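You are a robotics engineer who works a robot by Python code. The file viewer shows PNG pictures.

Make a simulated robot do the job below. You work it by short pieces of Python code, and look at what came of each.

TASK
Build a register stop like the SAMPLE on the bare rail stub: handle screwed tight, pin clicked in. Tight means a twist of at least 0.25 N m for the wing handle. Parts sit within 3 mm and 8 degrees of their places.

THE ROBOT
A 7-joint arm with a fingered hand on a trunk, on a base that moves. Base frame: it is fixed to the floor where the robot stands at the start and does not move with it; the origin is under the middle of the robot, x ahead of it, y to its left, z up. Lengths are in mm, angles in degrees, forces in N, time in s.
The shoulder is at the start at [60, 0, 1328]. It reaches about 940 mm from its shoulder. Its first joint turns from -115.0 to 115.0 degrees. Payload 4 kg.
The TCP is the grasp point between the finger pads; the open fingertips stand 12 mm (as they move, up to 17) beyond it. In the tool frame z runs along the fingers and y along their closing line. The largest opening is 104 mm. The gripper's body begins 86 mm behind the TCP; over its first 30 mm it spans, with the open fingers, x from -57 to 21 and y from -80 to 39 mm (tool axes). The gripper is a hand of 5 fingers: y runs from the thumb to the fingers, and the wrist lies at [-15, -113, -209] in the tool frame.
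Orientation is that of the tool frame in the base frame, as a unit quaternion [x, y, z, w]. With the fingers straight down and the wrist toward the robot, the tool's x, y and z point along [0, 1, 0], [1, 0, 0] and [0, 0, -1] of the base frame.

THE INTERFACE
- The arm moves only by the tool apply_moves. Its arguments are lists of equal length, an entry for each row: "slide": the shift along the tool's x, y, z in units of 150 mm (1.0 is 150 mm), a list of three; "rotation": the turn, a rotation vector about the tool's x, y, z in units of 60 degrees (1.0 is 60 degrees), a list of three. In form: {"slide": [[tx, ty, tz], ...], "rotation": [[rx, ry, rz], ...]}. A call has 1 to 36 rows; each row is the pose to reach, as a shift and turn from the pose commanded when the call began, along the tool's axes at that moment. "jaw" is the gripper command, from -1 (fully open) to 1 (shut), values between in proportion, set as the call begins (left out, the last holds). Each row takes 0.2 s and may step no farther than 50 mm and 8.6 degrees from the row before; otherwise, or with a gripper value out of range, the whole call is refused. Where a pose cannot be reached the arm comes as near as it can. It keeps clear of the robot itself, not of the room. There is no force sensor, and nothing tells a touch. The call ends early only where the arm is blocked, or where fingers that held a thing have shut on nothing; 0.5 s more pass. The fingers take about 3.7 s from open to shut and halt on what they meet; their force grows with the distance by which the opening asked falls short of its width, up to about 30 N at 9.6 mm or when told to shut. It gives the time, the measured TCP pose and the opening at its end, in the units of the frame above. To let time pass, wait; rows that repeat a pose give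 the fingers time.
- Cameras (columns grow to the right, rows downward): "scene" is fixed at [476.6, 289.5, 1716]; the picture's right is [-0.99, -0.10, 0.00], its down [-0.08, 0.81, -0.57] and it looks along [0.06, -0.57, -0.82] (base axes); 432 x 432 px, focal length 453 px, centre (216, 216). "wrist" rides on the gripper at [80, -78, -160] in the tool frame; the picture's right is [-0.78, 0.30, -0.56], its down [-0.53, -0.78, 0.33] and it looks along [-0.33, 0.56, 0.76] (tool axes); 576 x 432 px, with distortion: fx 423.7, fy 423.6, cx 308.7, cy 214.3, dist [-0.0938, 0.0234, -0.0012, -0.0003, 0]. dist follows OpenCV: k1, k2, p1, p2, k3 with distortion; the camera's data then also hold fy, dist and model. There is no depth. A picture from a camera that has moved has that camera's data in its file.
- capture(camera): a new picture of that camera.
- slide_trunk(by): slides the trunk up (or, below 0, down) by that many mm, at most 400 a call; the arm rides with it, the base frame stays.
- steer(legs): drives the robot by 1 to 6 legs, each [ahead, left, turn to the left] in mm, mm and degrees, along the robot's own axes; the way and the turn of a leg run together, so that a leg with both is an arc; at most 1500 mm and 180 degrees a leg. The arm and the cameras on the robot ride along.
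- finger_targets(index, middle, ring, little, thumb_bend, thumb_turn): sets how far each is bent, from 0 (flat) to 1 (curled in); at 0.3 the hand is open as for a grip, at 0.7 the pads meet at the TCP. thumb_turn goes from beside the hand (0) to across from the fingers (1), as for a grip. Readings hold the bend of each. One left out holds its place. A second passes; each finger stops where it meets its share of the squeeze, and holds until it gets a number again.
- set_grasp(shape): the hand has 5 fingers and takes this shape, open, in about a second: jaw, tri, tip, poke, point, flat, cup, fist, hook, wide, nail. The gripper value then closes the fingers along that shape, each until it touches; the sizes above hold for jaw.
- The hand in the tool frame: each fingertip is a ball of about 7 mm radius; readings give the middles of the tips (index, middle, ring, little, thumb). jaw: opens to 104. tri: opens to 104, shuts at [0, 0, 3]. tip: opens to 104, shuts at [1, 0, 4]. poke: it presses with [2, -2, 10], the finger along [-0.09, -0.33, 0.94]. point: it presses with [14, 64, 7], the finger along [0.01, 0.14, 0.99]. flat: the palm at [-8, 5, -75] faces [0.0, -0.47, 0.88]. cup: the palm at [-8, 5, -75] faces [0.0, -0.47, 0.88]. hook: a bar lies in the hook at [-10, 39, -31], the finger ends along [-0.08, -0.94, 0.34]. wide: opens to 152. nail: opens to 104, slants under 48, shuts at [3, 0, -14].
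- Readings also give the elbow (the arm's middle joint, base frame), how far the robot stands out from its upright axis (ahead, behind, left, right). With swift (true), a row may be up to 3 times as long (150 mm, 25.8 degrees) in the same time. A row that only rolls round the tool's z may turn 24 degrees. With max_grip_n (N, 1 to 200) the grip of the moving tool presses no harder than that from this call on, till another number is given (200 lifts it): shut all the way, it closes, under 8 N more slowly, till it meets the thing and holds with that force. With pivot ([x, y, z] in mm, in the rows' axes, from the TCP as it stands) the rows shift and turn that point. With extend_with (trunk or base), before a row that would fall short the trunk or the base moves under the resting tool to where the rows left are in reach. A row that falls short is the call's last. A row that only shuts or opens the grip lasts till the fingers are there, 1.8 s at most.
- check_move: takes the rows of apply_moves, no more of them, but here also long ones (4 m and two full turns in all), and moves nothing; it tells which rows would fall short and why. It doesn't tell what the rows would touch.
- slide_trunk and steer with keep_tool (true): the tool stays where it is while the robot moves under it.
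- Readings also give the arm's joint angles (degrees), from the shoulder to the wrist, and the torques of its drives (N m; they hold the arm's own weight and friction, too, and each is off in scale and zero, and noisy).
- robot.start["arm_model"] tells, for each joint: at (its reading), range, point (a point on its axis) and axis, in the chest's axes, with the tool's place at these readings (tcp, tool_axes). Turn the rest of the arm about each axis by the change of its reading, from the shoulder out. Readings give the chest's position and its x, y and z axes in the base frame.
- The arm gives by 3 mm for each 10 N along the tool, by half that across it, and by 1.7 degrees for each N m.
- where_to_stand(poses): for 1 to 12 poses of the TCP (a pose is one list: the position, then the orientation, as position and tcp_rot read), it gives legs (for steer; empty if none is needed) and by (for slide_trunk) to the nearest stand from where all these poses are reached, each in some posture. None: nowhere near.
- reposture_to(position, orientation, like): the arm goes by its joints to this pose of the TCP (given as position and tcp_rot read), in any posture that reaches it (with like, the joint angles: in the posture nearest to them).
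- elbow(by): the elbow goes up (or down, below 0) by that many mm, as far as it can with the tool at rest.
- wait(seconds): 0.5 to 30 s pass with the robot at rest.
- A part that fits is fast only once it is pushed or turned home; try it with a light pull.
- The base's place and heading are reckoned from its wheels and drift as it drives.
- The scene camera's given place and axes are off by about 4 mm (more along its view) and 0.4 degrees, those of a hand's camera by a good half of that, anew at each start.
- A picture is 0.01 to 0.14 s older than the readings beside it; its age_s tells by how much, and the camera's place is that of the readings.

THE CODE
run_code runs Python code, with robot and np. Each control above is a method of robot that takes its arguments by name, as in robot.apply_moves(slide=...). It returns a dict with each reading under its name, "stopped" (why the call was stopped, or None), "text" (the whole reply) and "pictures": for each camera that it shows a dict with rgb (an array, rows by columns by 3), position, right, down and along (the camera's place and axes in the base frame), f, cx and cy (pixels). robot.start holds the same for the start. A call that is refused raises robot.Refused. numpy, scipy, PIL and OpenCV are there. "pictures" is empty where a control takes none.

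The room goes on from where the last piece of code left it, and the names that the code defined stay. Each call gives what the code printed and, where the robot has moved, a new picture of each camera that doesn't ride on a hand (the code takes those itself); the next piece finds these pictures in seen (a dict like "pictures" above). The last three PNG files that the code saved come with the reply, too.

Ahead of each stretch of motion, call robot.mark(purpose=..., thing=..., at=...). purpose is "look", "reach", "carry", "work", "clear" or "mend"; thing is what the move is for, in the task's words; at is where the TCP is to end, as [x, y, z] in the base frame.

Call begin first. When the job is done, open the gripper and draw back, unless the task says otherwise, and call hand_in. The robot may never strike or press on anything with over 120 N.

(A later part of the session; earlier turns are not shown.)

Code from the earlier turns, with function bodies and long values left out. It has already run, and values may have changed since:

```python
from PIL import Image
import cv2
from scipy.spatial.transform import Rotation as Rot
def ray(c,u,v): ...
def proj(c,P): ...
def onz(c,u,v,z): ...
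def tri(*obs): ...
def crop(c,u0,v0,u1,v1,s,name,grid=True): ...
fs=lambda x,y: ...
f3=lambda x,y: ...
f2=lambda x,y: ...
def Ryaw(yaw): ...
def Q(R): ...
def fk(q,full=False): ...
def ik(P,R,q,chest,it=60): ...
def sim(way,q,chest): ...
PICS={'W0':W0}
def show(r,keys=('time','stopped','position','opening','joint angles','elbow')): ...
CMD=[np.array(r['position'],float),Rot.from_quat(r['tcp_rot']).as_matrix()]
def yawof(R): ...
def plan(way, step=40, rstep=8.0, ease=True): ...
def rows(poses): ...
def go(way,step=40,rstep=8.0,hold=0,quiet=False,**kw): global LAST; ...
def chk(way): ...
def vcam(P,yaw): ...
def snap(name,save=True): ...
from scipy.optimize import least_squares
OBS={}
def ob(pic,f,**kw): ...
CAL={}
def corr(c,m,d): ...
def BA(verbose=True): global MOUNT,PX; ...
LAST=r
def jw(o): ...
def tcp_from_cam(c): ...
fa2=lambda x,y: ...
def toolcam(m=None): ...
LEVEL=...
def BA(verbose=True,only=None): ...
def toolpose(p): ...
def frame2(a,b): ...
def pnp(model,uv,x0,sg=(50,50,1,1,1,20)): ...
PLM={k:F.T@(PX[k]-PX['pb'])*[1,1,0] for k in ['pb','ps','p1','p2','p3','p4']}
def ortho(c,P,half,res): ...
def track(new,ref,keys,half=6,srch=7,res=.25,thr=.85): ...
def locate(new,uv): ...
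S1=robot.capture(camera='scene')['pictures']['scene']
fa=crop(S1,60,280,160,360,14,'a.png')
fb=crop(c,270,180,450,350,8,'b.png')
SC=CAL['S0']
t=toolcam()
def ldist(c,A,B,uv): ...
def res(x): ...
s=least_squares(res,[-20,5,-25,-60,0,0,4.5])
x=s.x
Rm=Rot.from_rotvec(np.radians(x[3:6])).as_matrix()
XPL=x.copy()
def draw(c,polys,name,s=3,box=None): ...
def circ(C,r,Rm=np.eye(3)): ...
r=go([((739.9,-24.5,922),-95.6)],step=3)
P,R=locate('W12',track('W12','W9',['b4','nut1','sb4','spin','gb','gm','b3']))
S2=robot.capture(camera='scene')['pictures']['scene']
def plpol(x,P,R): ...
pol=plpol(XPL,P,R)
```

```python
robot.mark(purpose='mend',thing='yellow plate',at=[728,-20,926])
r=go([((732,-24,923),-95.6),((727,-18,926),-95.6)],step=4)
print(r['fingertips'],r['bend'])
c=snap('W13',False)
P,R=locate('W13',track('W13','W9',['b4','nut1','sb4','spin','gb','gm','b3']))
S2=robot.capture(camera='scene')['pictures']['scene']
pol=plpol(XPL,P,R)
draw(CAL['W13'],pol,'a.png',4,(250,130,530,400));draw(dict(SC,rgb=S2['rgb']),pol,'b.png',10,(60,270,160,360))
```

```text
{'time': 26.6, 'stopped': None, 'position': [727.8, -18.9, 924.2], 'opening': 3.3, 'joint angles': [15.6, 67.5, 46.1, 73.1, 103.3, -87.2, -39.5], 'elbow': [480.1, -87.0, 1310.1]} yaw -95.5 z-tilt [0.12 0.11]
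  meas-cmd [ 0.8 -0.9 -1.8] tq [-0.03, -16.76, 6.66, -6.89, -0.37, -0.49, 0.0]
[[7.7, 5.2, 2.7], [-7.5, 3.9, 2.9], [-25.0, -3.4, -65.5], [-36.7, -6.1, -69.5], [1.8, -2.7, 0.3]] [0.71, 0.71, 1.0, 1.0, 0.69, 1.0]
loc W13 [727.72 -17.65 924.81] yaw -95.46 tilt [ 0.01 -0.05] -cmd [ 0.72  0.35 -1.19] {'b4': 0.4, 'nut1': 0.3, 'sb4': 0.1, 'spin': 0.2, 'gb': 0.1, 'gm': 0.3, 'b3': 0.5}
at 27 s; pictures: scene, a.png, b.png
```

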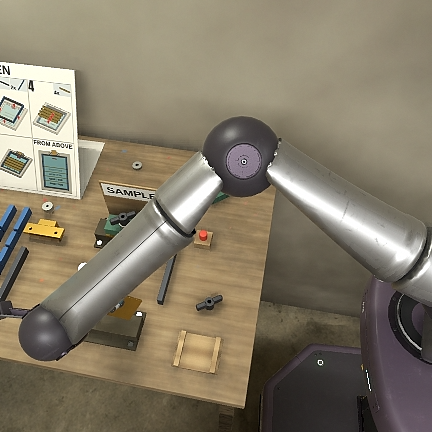

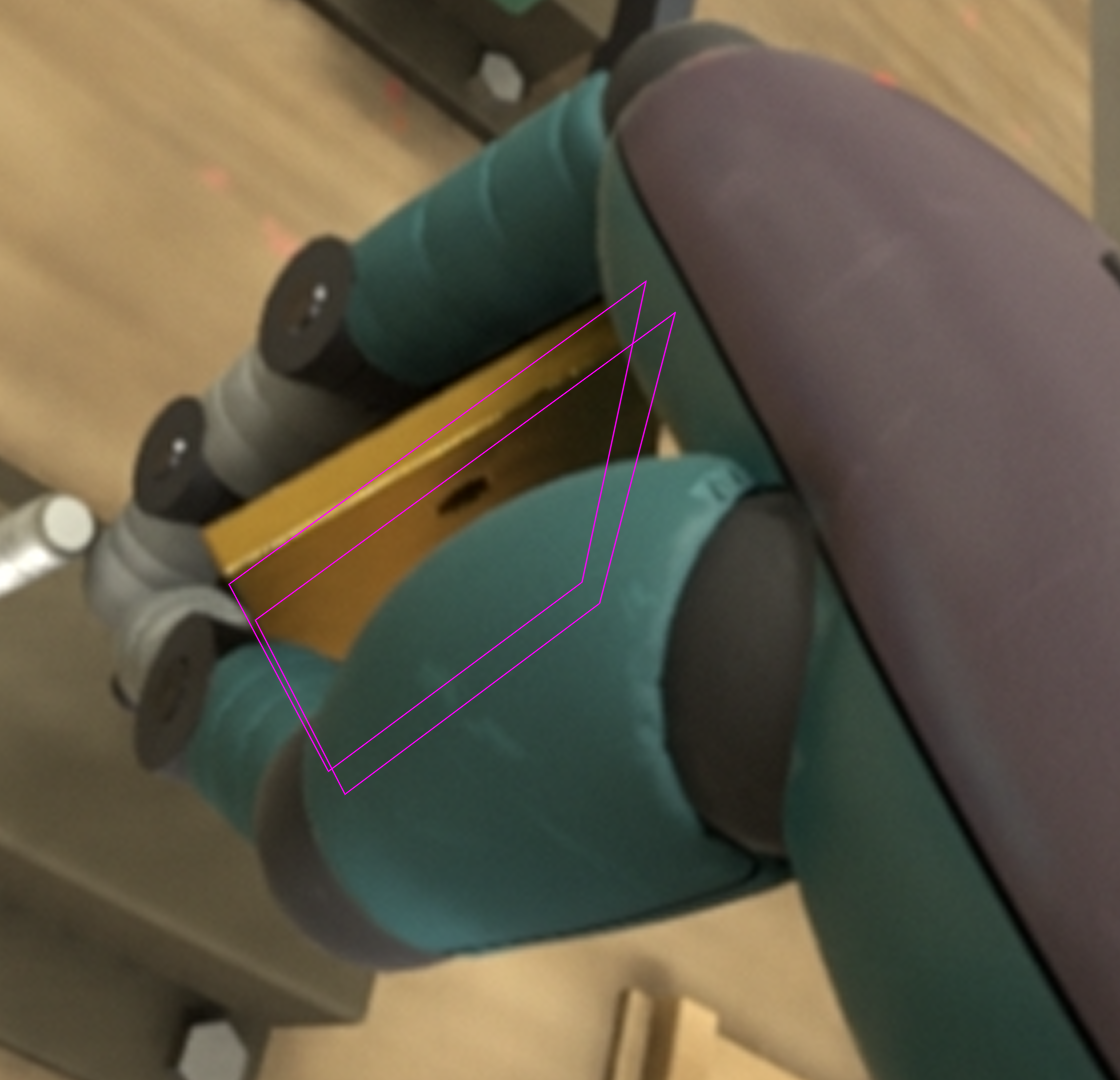

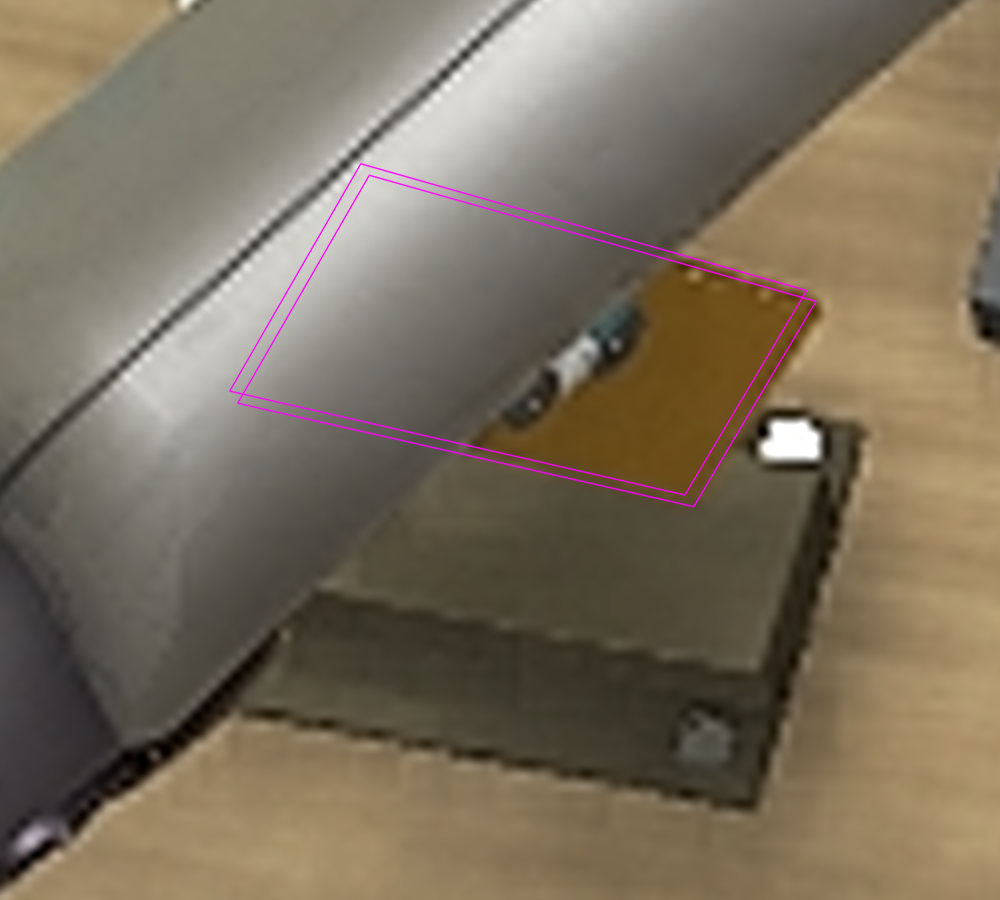

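```python
fw=lambda x,y:(250+(x+.5)/4-.5,130+(y+.5)/4-.5);fsn=lambda x,y:(60+(x+.5)/10-.5,270+(y+.5)/10-.5)
def res(x):
    Rm=Rot.from_rotvec(np.radians(x[3:6])).as_matrix();M={k:Rm@v+x[:3] for k,v in PLM.items()};Wd={k:P+R@v for k,v in M.items()}
    return np.r_[proj(t,M['p2'])[0]-fw(224,577),proj(t,M['p2']+Rm[:,2]*4.1)[0]-fw(201,534),proj(t,M['ps'])[0]-fw(464,494),
      ldist(t,M['p2'],M['p3'],fw(575,373)),ldist(t,M['p3'],M['p4'],fw(658,440)),
      proj(SC,Wd['p4'])[0]-fsn(822,310),proj(SC,Wd['p1'])[0]-fsn(688,497)]
s=least_squares(res,XPL[:6]);print(s.x,s.fun);XPL=s.x
Rm=Rot.from_rotvec(np.radians(XPL[3:6])).as_matrix();print(Rm)
for k in ['k1','k2','k3','k4']:print(k,PX[k])
for a in [(243,727),(473,786),(465,817),(232,762)]:print(onz(CAL['W7'],*f2(*a),861.6))
for a in [(330,672),(368,689)]:print(onz(corr(PICS['W6'],MOUNT,np.zeros(6)),*f2(*a),861.6))
h=np.radians(-5.2);ex=np.array([np.cos(h),np.sin(h),0]);ez=np.array([0,0,1.])
pch=np.radians(43);xp=ex*np.cos(pch)+ez*np.sin(pch);zp=ex*np.sin(pch)-ez*np.cos(pch);Rp=np.stack([xp,np.cross(zp,xp),zp],1)
Rt=Rp@Rm.T
rib=np.array([500.5,17,861.6])
pb_w=rib-Rp@np.array([-44,0,4.1]);Pt=pb_w-Rt@XPL[:3]
print('TCP',Pt,Rt,yawof(Rt))
for k,v in PLM.items():print(k,pb_w+Rp@(v+[0,0,4.1]))
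for f in LAST['fingertips']+[[8,17,-15],[-8,17,-15],[8,27,-37]]:print(Pt+Rt@np.array(f))
ytg=-100;tilt=np.degrees(Rot.from_matrix(Ryaw(ytg).T@Rt).as_rotvec());print(tilt)
way=[((690,-15,945),-96),(Pt+[40,-5,50],ytg,tilt*.8),(Pt+[0,0,18],ytg,tilt)]
for Pp,Rr,_ in plan(way,25,5): print(Pp,min((Pp+Rr@(Rm@v+XPL[:3]))[2] for v in PLM.values()).round(0),end=' | ')
chk(way+[(Pt,ytg,tilt),(Pt+[70,0,0],ytg,tilt),((560,10,920),-95),((540,14,866),-95)])
```

```text
[-18.9   13.82 -22.98 -48.44  50.53   8.28] [-0.16 -0.66  0.3   0.66 -0.28 -0.05 -0.05  0.15 -0.23 -0.15  0.03  0.14]
[[ 0.65 -0.44  0.62]
 [-0.22  0.68  0.7 ]
 [-0.73 -0.59  0.34]]
k1 [498.19 -17.27 858.43]
k2 [508.17 -18.09 858.37]
k3 [504.92  53.18 858.44]
k4 [575.3   46.56 858.37]
[582.07  44.73 861.6 ]
[575.71 -24.58 861.6 ]
[566.79 -23.42 861.6 ]
[572.96  45.33 861.6 ]
[496.8  -16.63 861.6 ]
[506.6  -17.07 861.6 ]
TCP [538.24  44.93 886.33] [[ 0.93  0.26 -0.24]
 [ 0.36 -0.7   0.62]
 [-0.01 -0.66 -0.75]] -69.8089328444758
pb [532.55  14.08 891.61]
ps [553.08  12.21 910.83]
p1 [489.92  41.45 849.71]
p2 [565.39  35.22 920.32]
p3 [561.09 -12.51 920.36]
p4 [485.35  -5.38 849.43]
[546.12  45.68 880.77]
[531.53  41.31 881.67]
[530.01  -1.94 937.92]
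[519.36  -6.67 942.86]
[539.15  47.65 887.87]
[553.78  26.58 886.19]
[538.82  20.9  886.39]
[561.74   6.   896.02]
[ 40.32 -11.83 -29.19]
[716.7  -17.48 932.37] 897.0 | [695.58 -15.71 944.01] 908.0 | [672.02 -10.68 944.88] 909.0 | [653.66  -2.2  944.4 ] 909.0 | [641.95   5.24 943.79] 909.0 | [632.33  12.09 943.08] 908.0 | [623.47  18.5  942.25] 907.0 | [614.66  24.5  941.27] 907.0 | [605.33  30.04 940.1 ] 906.0 | [594.77  35.02 938.68] 904.0 | [581.79  39.16 936.84] 903.0 | [564.69  42.16 929.13] 895.0 | [547.03  44.18 912.65] 879.0 | [538.24  44.93 904.33] 870.0 | 6 every row is in reach
fingertips at the last pose, as now bent (base frame): [[547.0, 6.0, 863.0], [533.0, 9.0, 864.0], [515.0, 18.0, 932.0], [504.0, 21.0, 936.0], [542.0, 14.0, 866.0]]
at 27 s; pictures: scene
```

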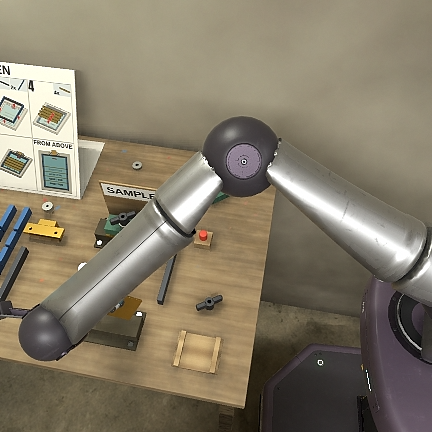

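```python
robot.mark(purpose='mend',thing='yellow plate',at=Pt.tolist())
r=go([((700,-15,940),-96),(Pt+[50,-8,48],ytg,tilt*.8),(Pt+[0,0,14],ytg,tilt)],step=22,rstep=5)
print(r['fingertips'],r['bend'])
c=snap('W14',False);CAL['W14']=corr(c,MOUNT,np.zeros(6));P,R=toolpose('W14');print(P)
S2=robot.capture(camera='scene')['pictures']['scene']
pol=plpol(XPL,P,R)
draw(CAL['W14'],pol,'a.png',2);draw(dict(SC,rgb=S2['rgb']),pol,'b.png',10,(150,300,250,390))
```

```text
{'time': 29.9, 'stopped': None, 'position': [538.3, 43.4, 902.2], 'opening': 0.0, 'joint angles': [51.2, 65.9, 64.3, 114.5, 108.8, -56.3, -59.8], 'elbow': [369.3, -250.8, 1320.1]} yaw -69.64 z-tilt [-13.92  35.07]
  meas-cmd [ 0.06 -1.53  1.87] tq [-0.05, -11.54, 8.76, -2.44, 0.12, 0.27, 0.04]
[[7.5, 3.8, 4.3], [-7.8, 2.8, 1.5], [-25.0, -3.4, -65.5], [-36.7, -6.1, -69.5], [1.8, -2.7, 0.3]] [0.7, 0.71, 1.0, 1.0, 0.71, 1.0]
[537.45  44.82 901.  ]
at 30 s; pictures: scene, a.png, b.png
```

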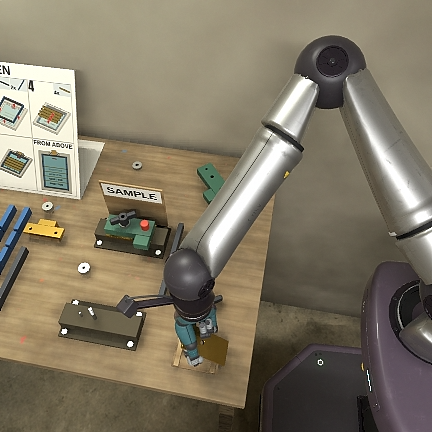

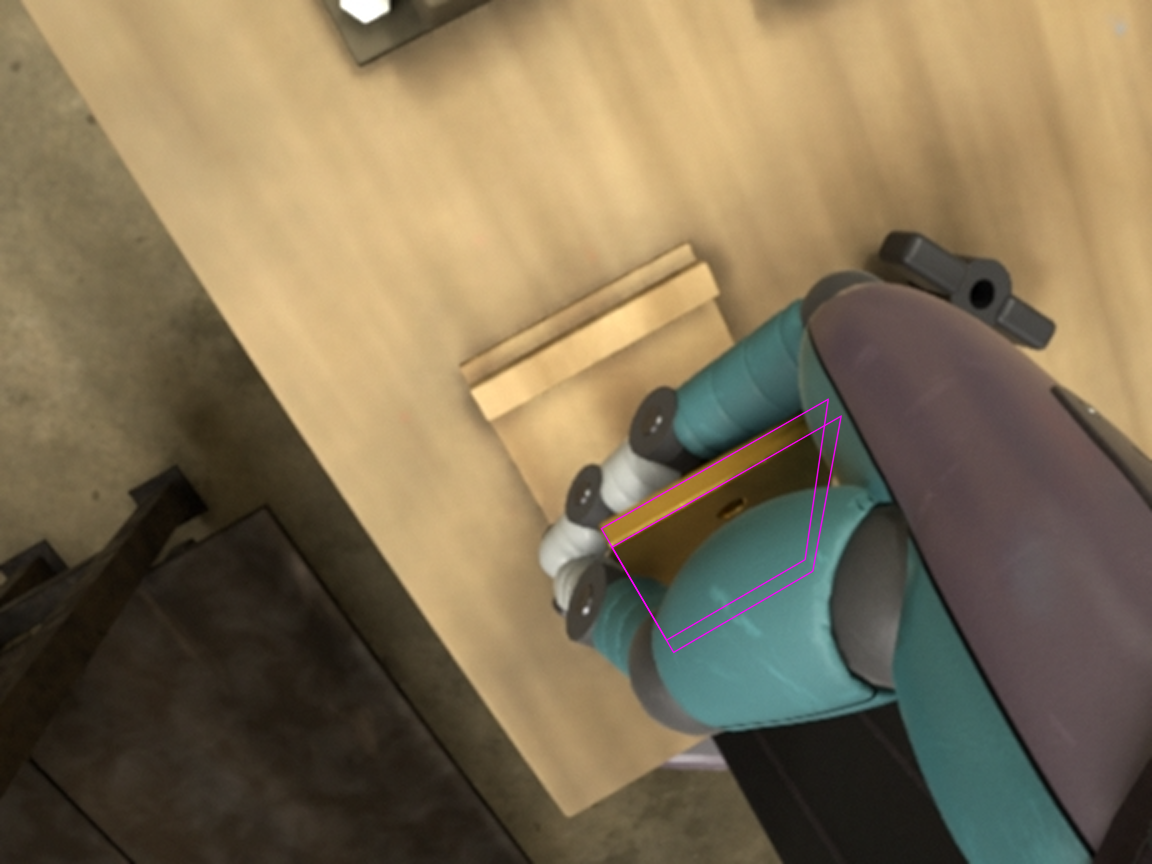

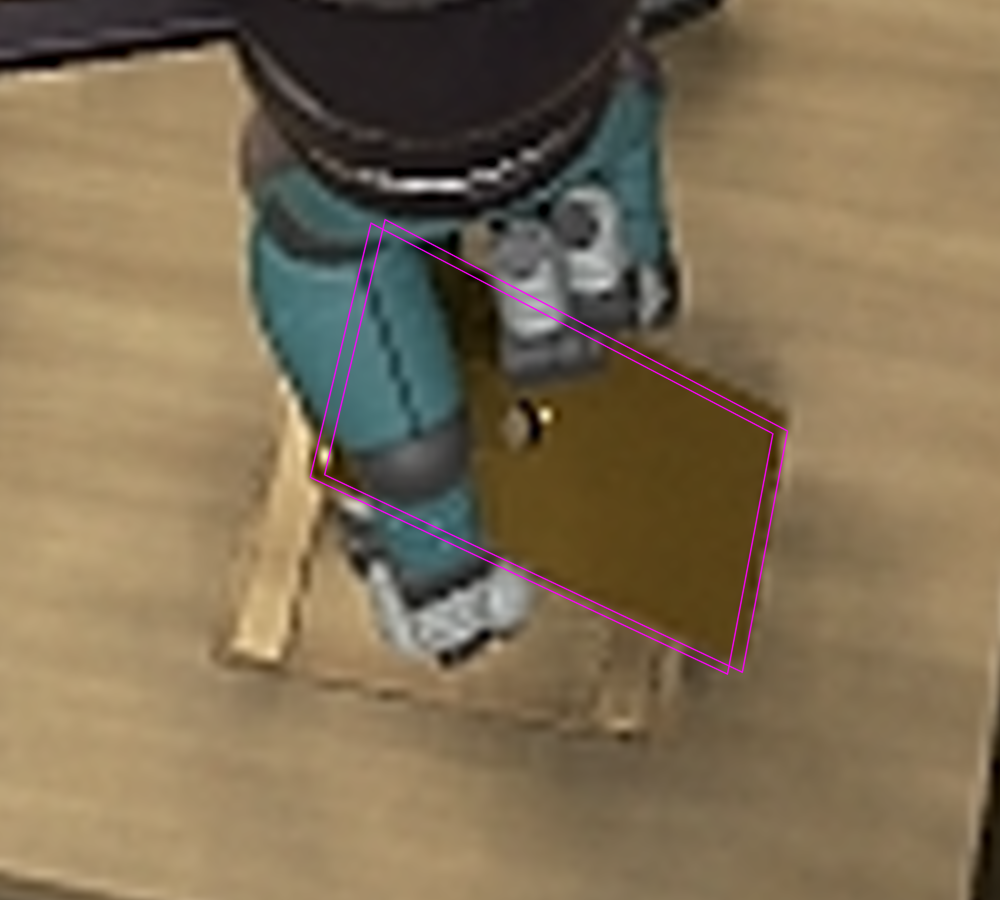

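```python
ob('W14',f2,k4=(489,421),k5=(469,389),k6=(708,260),k7=(721,292),wing=(982,294),tc=(567,818))
ob('W7',f2,k5=(243,727),k6=(473,786),k7=(465,817),k4=(232,762))
LEVEL[5]+=['k5','k6','k7'];OBS.pop(('W9','r4'))
BA(only=['W14','pb','k1','k3','k4','k5','k6','k7','wing','tc','stud'])
r=go([(Pt+[0,0,-1.5],ytg,tilt)],step=5)
r=robot.finger_targets(thumb_bend=0.52);LAST=r;print(r['fingertips'],r['bend'],r['position'])
c=snap('W15',False);CAL['W15']=corr(c,MOUNT,np.zeros(6));P,R=toolpose('W15');print(P)
S2=robot.capture(camera='scene')['pictures']['scene'];SC=CAL['S0']
pol=plpol(XPL,P,R)
draw(CAL['W15'],pol,'a.png',2);draw(dict(SC,rgb=S2['rgb']),pol,'b.png',10,(150,300,250,390))
```

```text
mount [ 0.55 -0.13 -1.45 -0.04  0.19 -0.07] sd [0.68 0.6  1.12 0.09 0.1  0.12]
W14 [ 0.75 -0.82  0.23  0.    0.02  0.03]
k1 [497.18 -17.81 860.86] [0.64 0.63 1.3 ]
k3 [503.86  51.85 860.86] [0.67 0.78 1.3 ]
k4 [573.21  45.05 861.15] [0.62 0.67 1.24]
k5 [582.66  44.46 860.83] [0.63 0.69 1.29]
k6 [576.09 -25.58 860.81] [0.59 0.64 1.3 ]
k7 [566.99 -24.4  860.87] [0.6  0.64 1.3 ]
pb [530.03  14.09 866.54] [0.66 0.67 1.29]
stud [747.06 -25.38 924.43] [0.78 0.71 1.19]
tc [442.64 101.93 848.7 ] [0.8  0.92 1.28]
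wing [527.83 -86.53 871.63] [0.62 0.62 1.23]
big {}
{'time': 31.4, 'stopped': None, 'position': [538.9, 44.1, 885.7], 'opening': 0.0, 'joint angles': [50.2, 67.5, 62.2, 113.9, 106.9, -55.0, -59.1], 'elbow': [377.2, -246.7, 1313.3]} yaw -69.74 z-tilt [-13.92  35.28]
  meas-cmd [ 0.66 -0.83  0.87] tq [0.3, -11.88, 8.73, -3.0, 0.1, 0.14, 0.01]
[[8.0, 4.1, 3.7], [-7.0, 4.0, 3.1], [-25.0, -3.4, -65.5], [-35.7, -6.1, -71.7], [0.4, -27.2, 2.4]] [0.7, 0.71, 1.0, 1.0, 0.58, 1.0] [538.3, 42.0, 886.4]
[538.93  43.74 884.24]
at 32 s; pictures: scene, a.png, b.png
```

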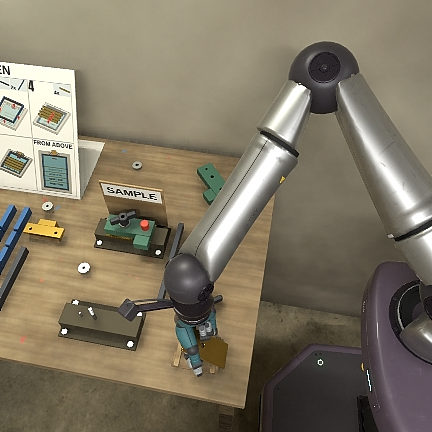

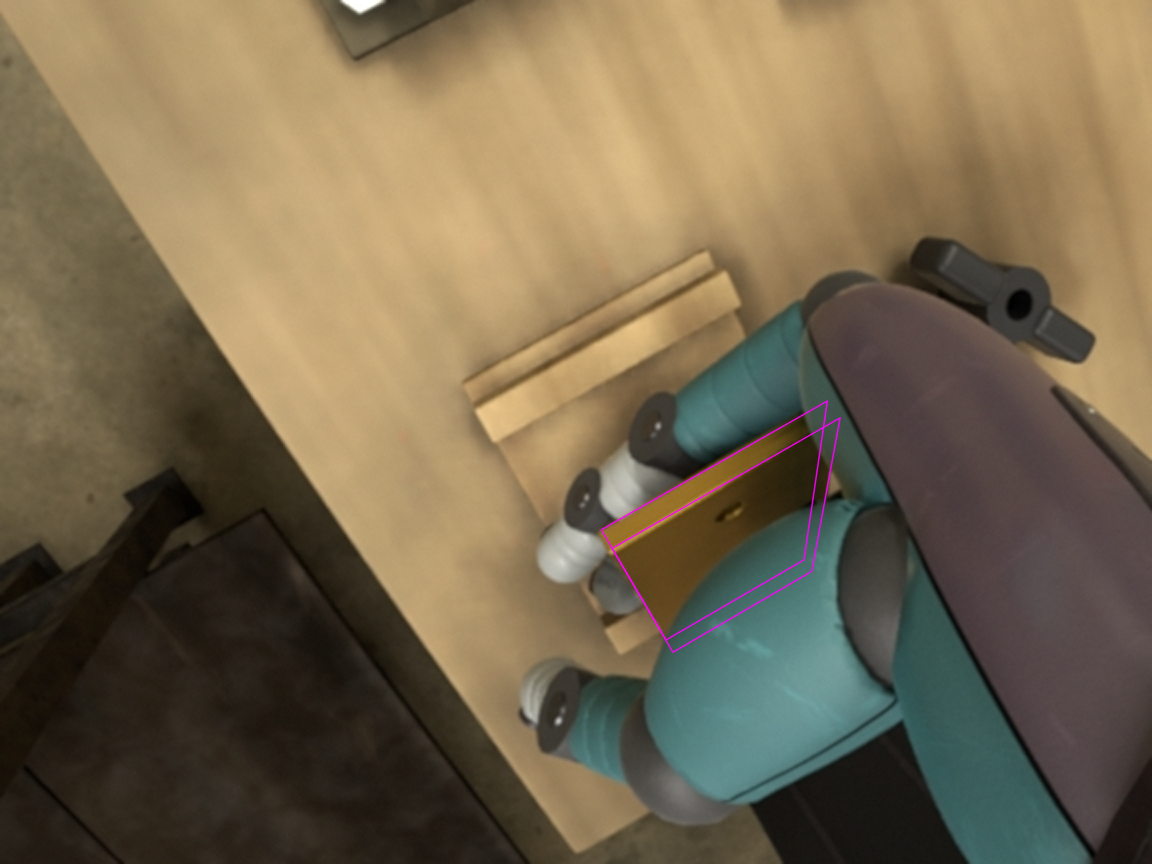

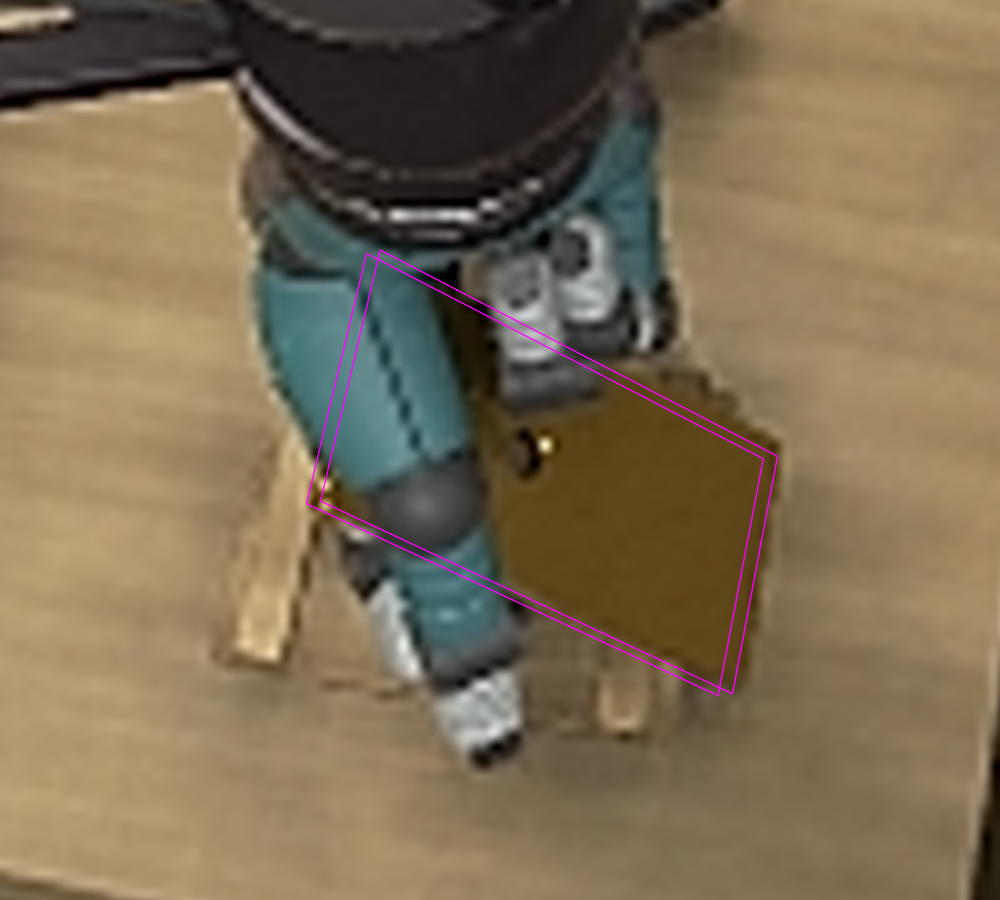

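```python
r=go([(Pt+ex*14+[0,0,-7],ytg,tilt),(Pt+ex*40+[0,0,-10],ytg,tilt)],step=6)
print(r['fingertips'],r['bend'])
c=snap('W16');S2=robot.capture(camera='scene')['pictures']['scene'];crop(S2,150,300,250,390,10,'b.png')
```

```text
{'time': 34.8, 'stopped': None, 'position': [578.1, 40.1, 877.3], 'opening': 18.4, 'joint angles': [46.7, 70.9, 61.5, 105.0, 109.1, -58.1, -64.2], 'elbow': [392.3, -239.1, 1290.8]} yaw -70.82 z-tilt [-14.69  35.04]
  meas-cmd [ 0.02 -1.2   0.97] tq [-0.09, -11.87, 8.78, -3.93, -0.27, 0.72, -0.01]
[[8.5, 5.5, 3.3], [-7.1, 2.5, 1.2], [-23.7, -7.5, -71.1], [-35.7, -6.1, -71.7], [-1.1, -26.9, 2.7]] [0.7, 0.71, 1.0, 1.0, 0.58, 1.0]
at 35 s; pictures: scene, w.png, b.png
```

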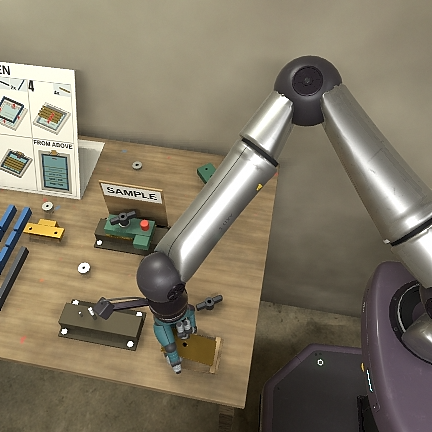

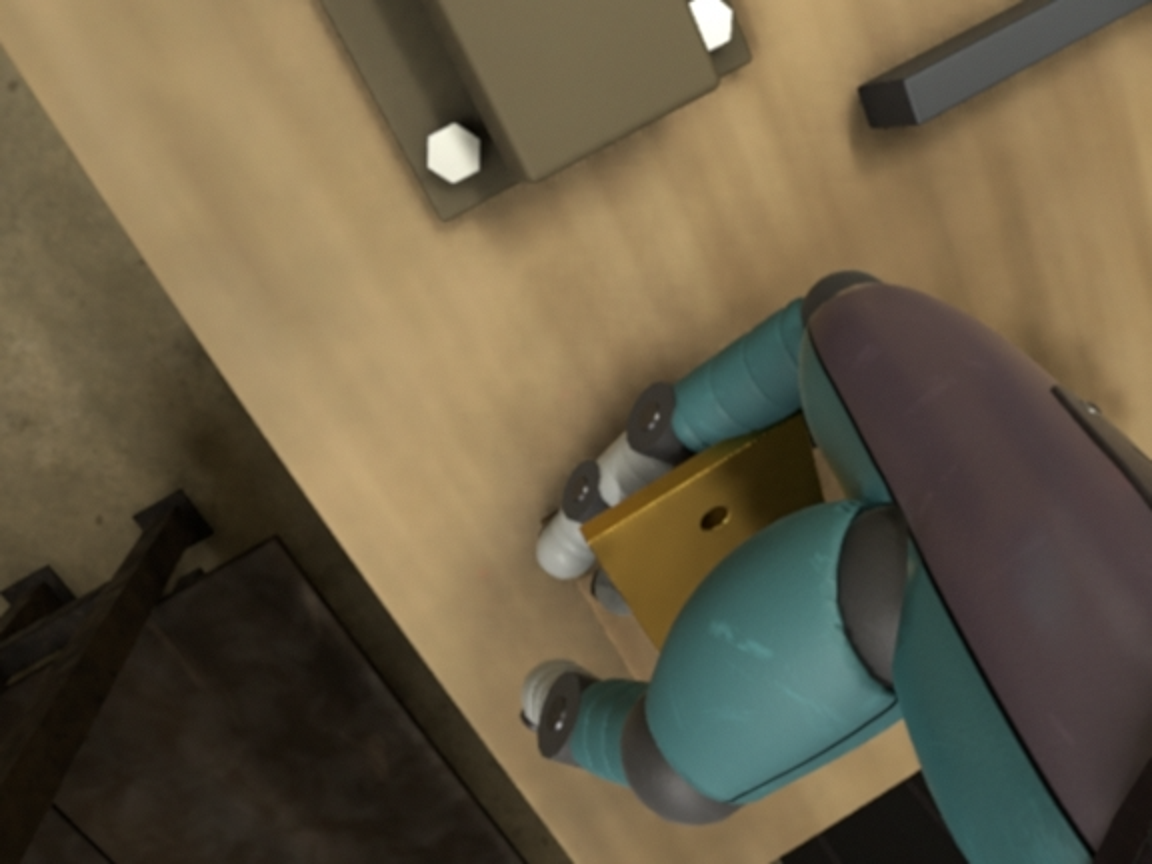

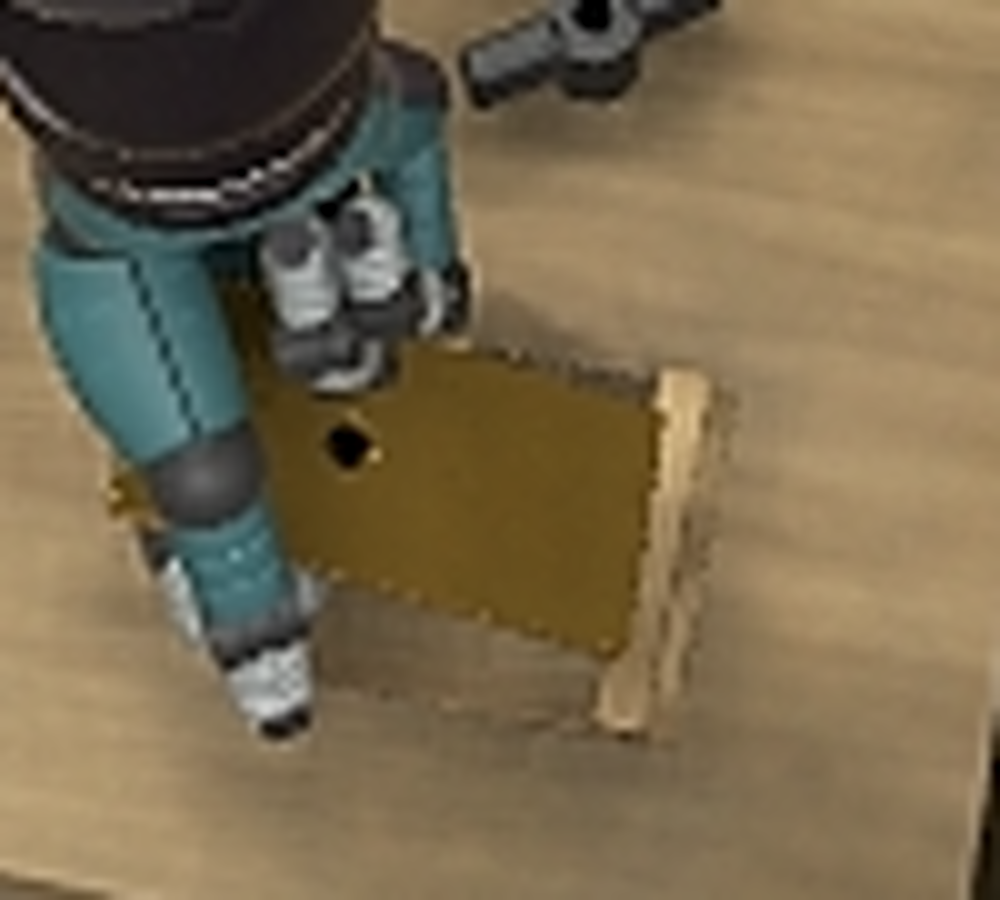

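```python
P,R=locate('W16',dict(b3=f2(454,152.5),r3=f2(533,182),r2=f2(718,87)));t=toolcam()
fsn=lambda x,y:(150+(x+.5)/10-.5,300+(y+.5)/10-.5)
def res(x):
    Rm=Rot.from_rotvec(np.radians(x[3:6])).as_matrix();M={k:Rm@v+x[:3] for k,v in PLM.items()};Wd={k:P+R@v for k,v in M.items()}
    return np.r_[proj(t,M['p2'])[0]-f2(587,542),proj(t,M['p2']+Rm[:,2]*4.5)[0]-f2(580,527),proj(t,M['ps'])[0]-f2(715,518),
      ldist(t,M['p3'],M['p4'],f2(822,495)),ldist(t,M['p3'],M['p4'],f2(811,447)),ldist(t,M['p2'],M['p1'],f2(659,648)),
      proj(SC,Wd['pb'])[0]-fsn(350,445),ldist(SC,Wd['p1'],Wd['p2'],fsn(600,660)),ldist(SC,Wd['p3'],Wd['p4'],fsn(650,405))]
s=least_squares(res,XPL[:6]);print(s.x,s.fun);XPL=s.x
Rm=Rot.from_rotvec(np.radians(XPL[3:6])).as_matrix();print(R@Rm)
for k,v in PLM.items():print(k,P+R@(Rm@(v+[0,0,4.5])+XPL[:3]))
for f in LAST['fingertips']+[[8,17,-15],[-8,17,-15],[-8,27,-37],[-26,1,-38]]:print(P+R@np.array(f),Rm.T@(np.array(f)-XPL[:3]))
pol=plpol(XPL,P,R)
draw(CAL['W16'],pol,'a.png',2);draw(dict(SC,rgb=S2['rgb']),pol,'b.png',10,(150,300,250,390))
```

```text
loc W16 [578.35  40.32 880.99] yaw -70.81 tilt [-14.71  35.12] -cmd [ 0.27 -0.99  4.66] {'b3': 0.7, 'r3': 1.4, 'r2': 0.7}
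[-25.08   9.3  -19.64 -47.15  34.66  13.68] [ 0.5   0.37 -0.29 -0.47 -0.56  0.11  0.04  0.24 -0.1   0.29 -0.19 -0.77 -0.47]
[[ 0.9  -0.08  0.43]
 [-0.05 -1.   -0.06]
 [ 0.44  0.03 -0.9 ]]
pb [564.18  12.55 886.21]
ps [589.51  11.01 898.48]
p1 [510.73  39.21 858.76]
p2 [603.82  34.2  903.81]
p3 [600.27 -13.57 905.28]
p4 [506.82  -7.66 860.  ]
[586.8   41.46 874.61] [ 13.7  -30.87  22.98]
[572.02  36.77 878.65] [  2.43 -24.96  13.24]
[572.61  -6.37 939.82] [ 31.95  19.84 -38.96]
[561.89 -11.97 939.7 ] [ 22.57  26.23 -43.15]
[570.02  60.58 896.86] [  7.26 -47.99  -5.44]
[593.86  21.95 880.67] [ 23.74 -11.76  21.75]
[578.9   16.28 881.16] [10.83 -4.98 15.19]
[587.01  -4.27 890.95] [23.5  15.19 11.11]
[564.05   7.11 909.51] [ 10.33   6.14 -16.2 ]
at 35 s; pictures: a.png, b.png
```

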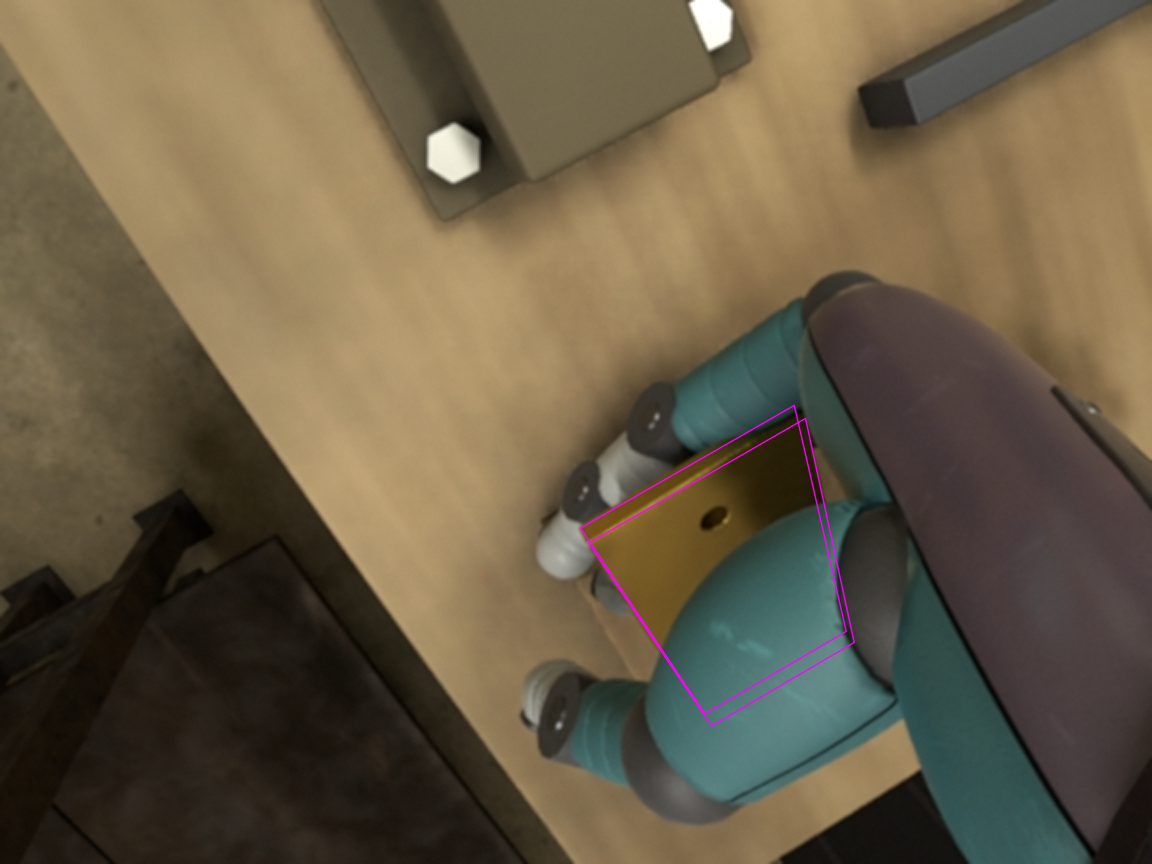

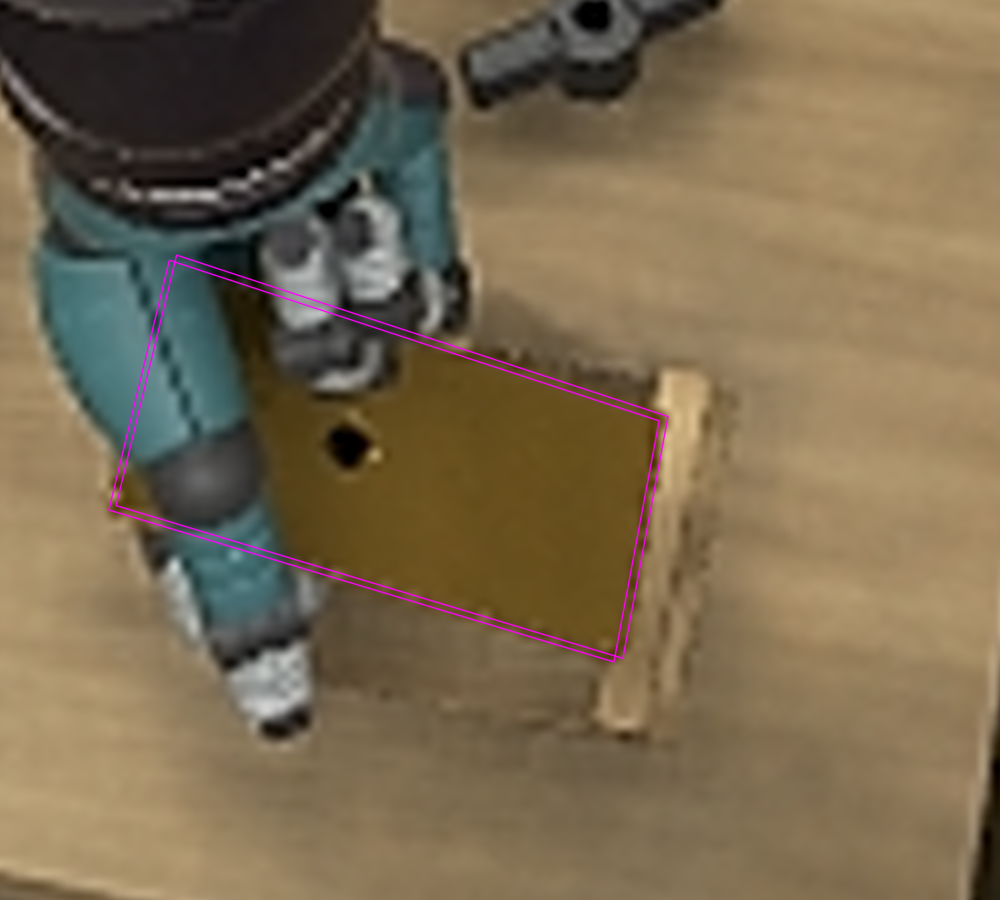

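```python
ey=np.cross(ez,ex);piv=np.array([-8,17,-15.])
def hp(xz,ang):
    Rr=Rot.from_rotvec(ey*np.radians(ang)).as_matrix()@Rt
    C=np.array([xz[0],17.3+(578.6-xz[0])*0.091,xz[1]])
    return (C-Rr@piv,ytg,np.degrees(Rot.from_matrix(Ryaw(ytg).T@Rr).as_rotvec()))
print(CMD[0]+CMD[1]@piv)
chk([hp((553,885),12),hp((600,884),24)])
r=go([hp((577,882),0),hp((566,884),3),hp((552,885),10)],step=6,rstep=3)
print(r['fingertips'])
S2=robot.capture(camera='scene')['pictures']['scene'];crop(S2,150,300,250,390,10,'a.png')
c=snap('W17')
```

```text
[578.66  17.27 876.39]
2 every row is in reach
fingertips at the last pose, as now bent (base frame): [[605.0, 40.0, 876.0], [593.0, 33.0, 885.0], [616.0, -12.0, 940.0], [606.0, -17.0, 943.0], [599.0, 56.0, 905.0]]
{'time': 36.9, 'stopped': None, 'position': [552.9, 43.5, 886.7], 'opening': 18.5, 'joint angles': [46.7, 72.1, 63.0, 102.9, 117.1, -65.7, -68.3], 'elbow': [395.8, -244.8, 1284.4]} yaw -78.83 z-tilt [-21.02  36.2 ]
  meas-cmd [ 1.45 -0.25  1.28] tq [-0.4, -12.66, 9.52, -2.65, 0.35, 0.02, -0.02]
[[8.6, 4.3, 4.2], [-6.6, 4.7, 2.0], [-24.2, -6.6, -70.3], [-35.7, -6.1, -71.7], [-1.1, -26.9, 2.7]]
at 37 s; pictures: scene, a.png, w.png
```

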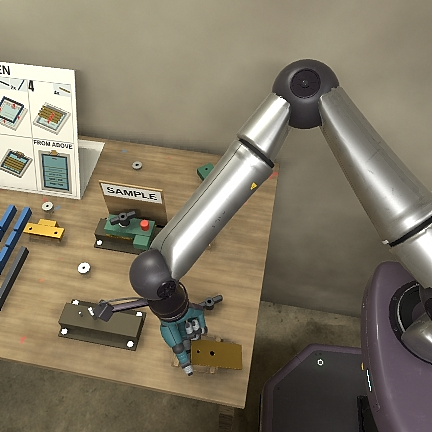

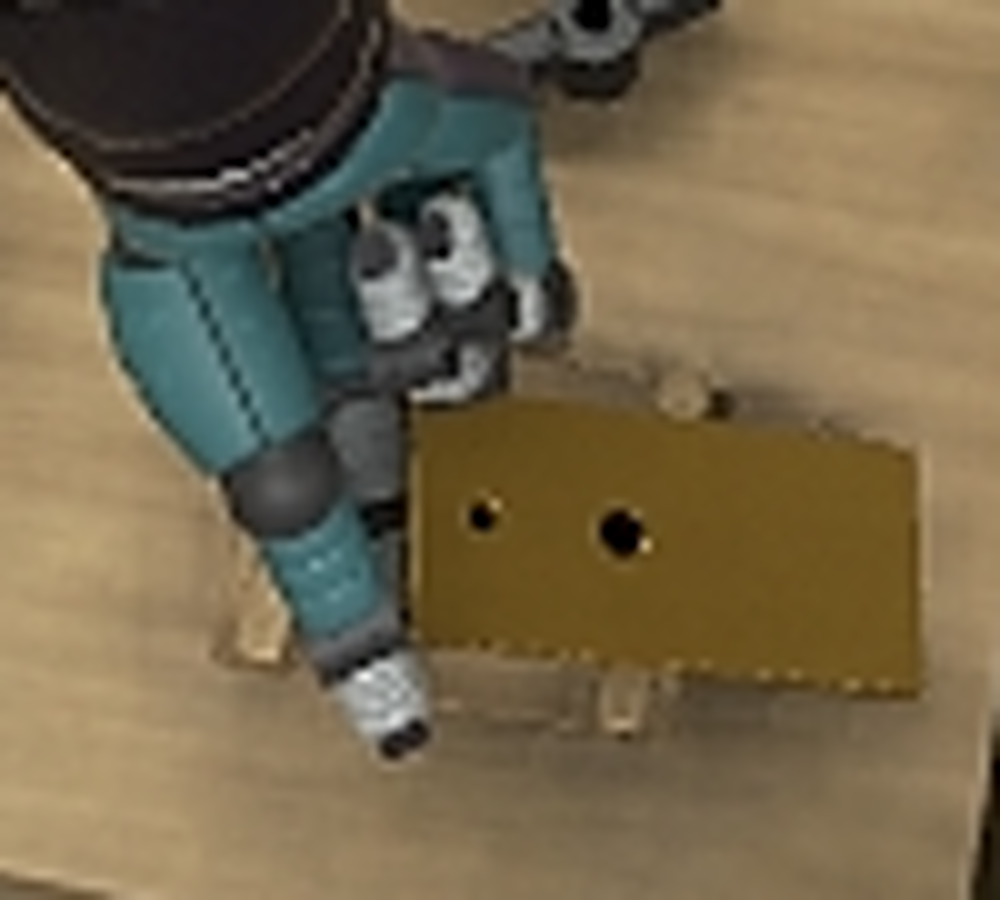

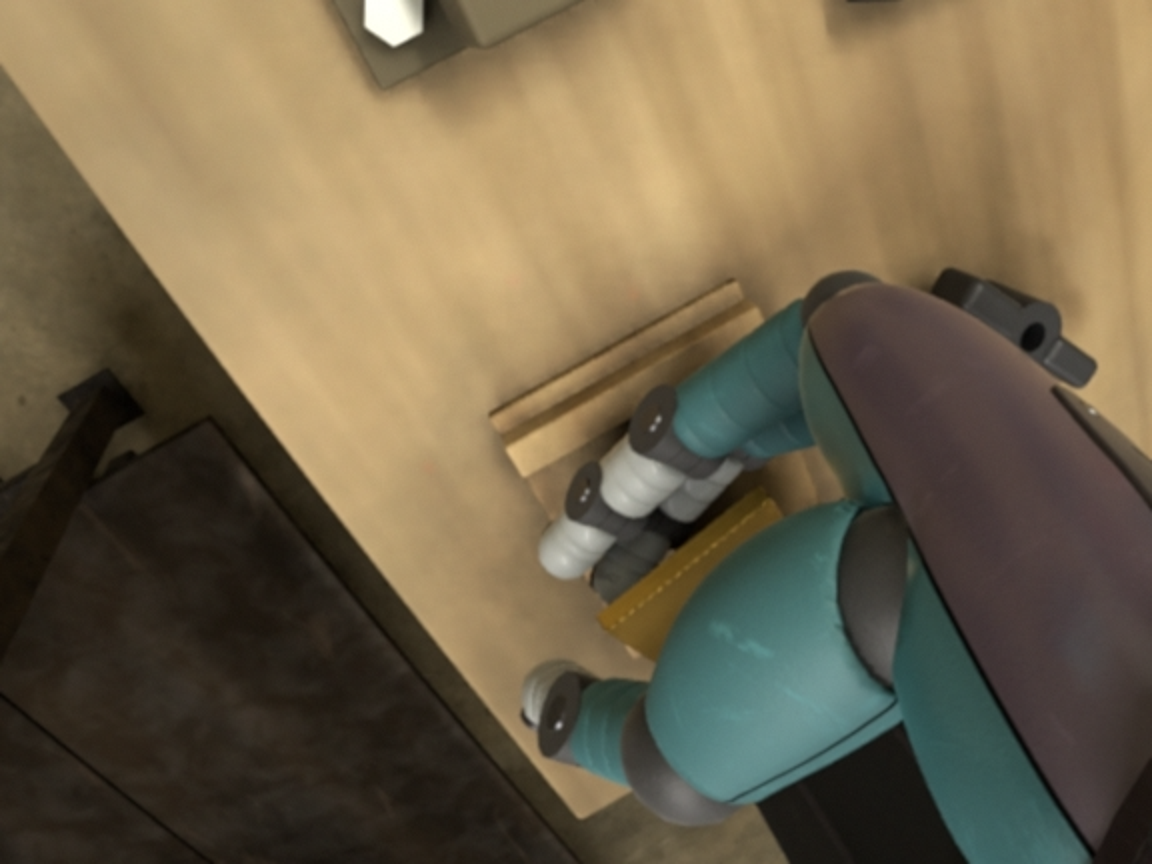

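```python
P,R=locate('W17',dict(k4=f2(524,479),k5=f2(504,450),wing=f2(1033,336),tc=f2(581,820),r3=f2(479,48)));t=toolcam()
fb=crop(PICS['W17'],270,220,410,340,9,'c.png')
def res(x):
    Rm=Rot.from_rotvec(np.radians(x[3:6])).as_matrix();M={k:Rm@v+x[:3] for k,v in PLM.items()};Wd={k:P+R@v for k,v in M.items()}
    return np.r_[proj(t,M['p2'])[0]-f2(607,631),proj(t,M['p2']+Rm[:,2]*x[6])[0]-f2(597,617),proj(t,M['p3'])[0]-f2(770,498),proj(t,M['p3']+Rm[:,2]*x[6])[0]-f2(760,486),
      proj(SC,Wd['pb'])[0]-fsn(622,533),proj(SC,Wd['ps'])[0]-fsn(483,516),proj(SC,Wd['p1'])[0]-fsn(920,697),proj(SC,Wd['p4'])[0]-fsn(919,449)]
s=least_squares(res,np.r_[XPL[:6],4.5]);print(s.x,s.fun);XPL=s.x
Rm=Rot.from_rotvec(np.radians(XPL[3:6])).as_matrix();print(R@Rm)
for k,v in PLM.items():print(k,P+R@(Rm@(v+[0,0,4.5])+XPL[:3]))
for f in LAST['fingertips']+[[8,17,-15],[-8,17,-15],[-8,27,-37],[-26,1,-38]]:print(P+R@np.array(f),Rm.T@(np.array(f)-XPL[:3]))
pol=plpol(XPL,P,R)
draw(dict(SC,rgb=S2['rgb']),pol,'b.png',10,(160,310,260,390))
```

```text
loc W17 [553.31  43.87 884.93] yaw -79.13 tilt [-20.98  36.14] -cmd [ 1.86  0.12 -0.49] {'k4': 0.3, 'k5': 0.6, 'wing': 0.2, 'tc': 0.4, 'r3': 0.2}
[-46.61  18.04   7.44 -46.13  37.46   0.63   4.08] [-0.52  0.02  0.08  0.16  0.36 -0.06 -0.04 -0.21  0.4  -0.    0.44 -0.16  0.26 -0.27 -0.42  0.33]
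[[ 0.91  0.11  0.4 ]
 [ 0.1  -0.99  0.04]
 [ 0.4  -0.   -0.92]]
pb [511.84  19.93 870.83]
ps [537.51  22.68 882.15]
p1 [453.4   37.21 846.21]
p2 [547.61  47.92 887.79]
p3 [552.79   0.28 887.71]
p4 [458.05  -9.61 845.94]
[560.26  46.56 877.55] [ 49.38 -21.3   18.86]
[547.12  39.56 881.35] [ 38.26 -15.76   9.82]
[555.88  -4.39 941.82] [ 66.24  28.76 -44.03]
[545.86  -9.66 944.37] [ 57.64  32.91 -50.6 ]
[547.73  63.81 902.36] [ 49.61 -39.84  -8.08]
[568.43  25.44 881.78] [56.46  0.56 17.3 ]
[553.69  19.83 884.49] [43.59  4.55  8.68]
[563.07  -0.97 892.45] [53.3  26.22  4.21]
[543.4   10.09 914.63] [ 45.37  13.08 -23.46]
at 37 s; pictures: c.png, b.png
```

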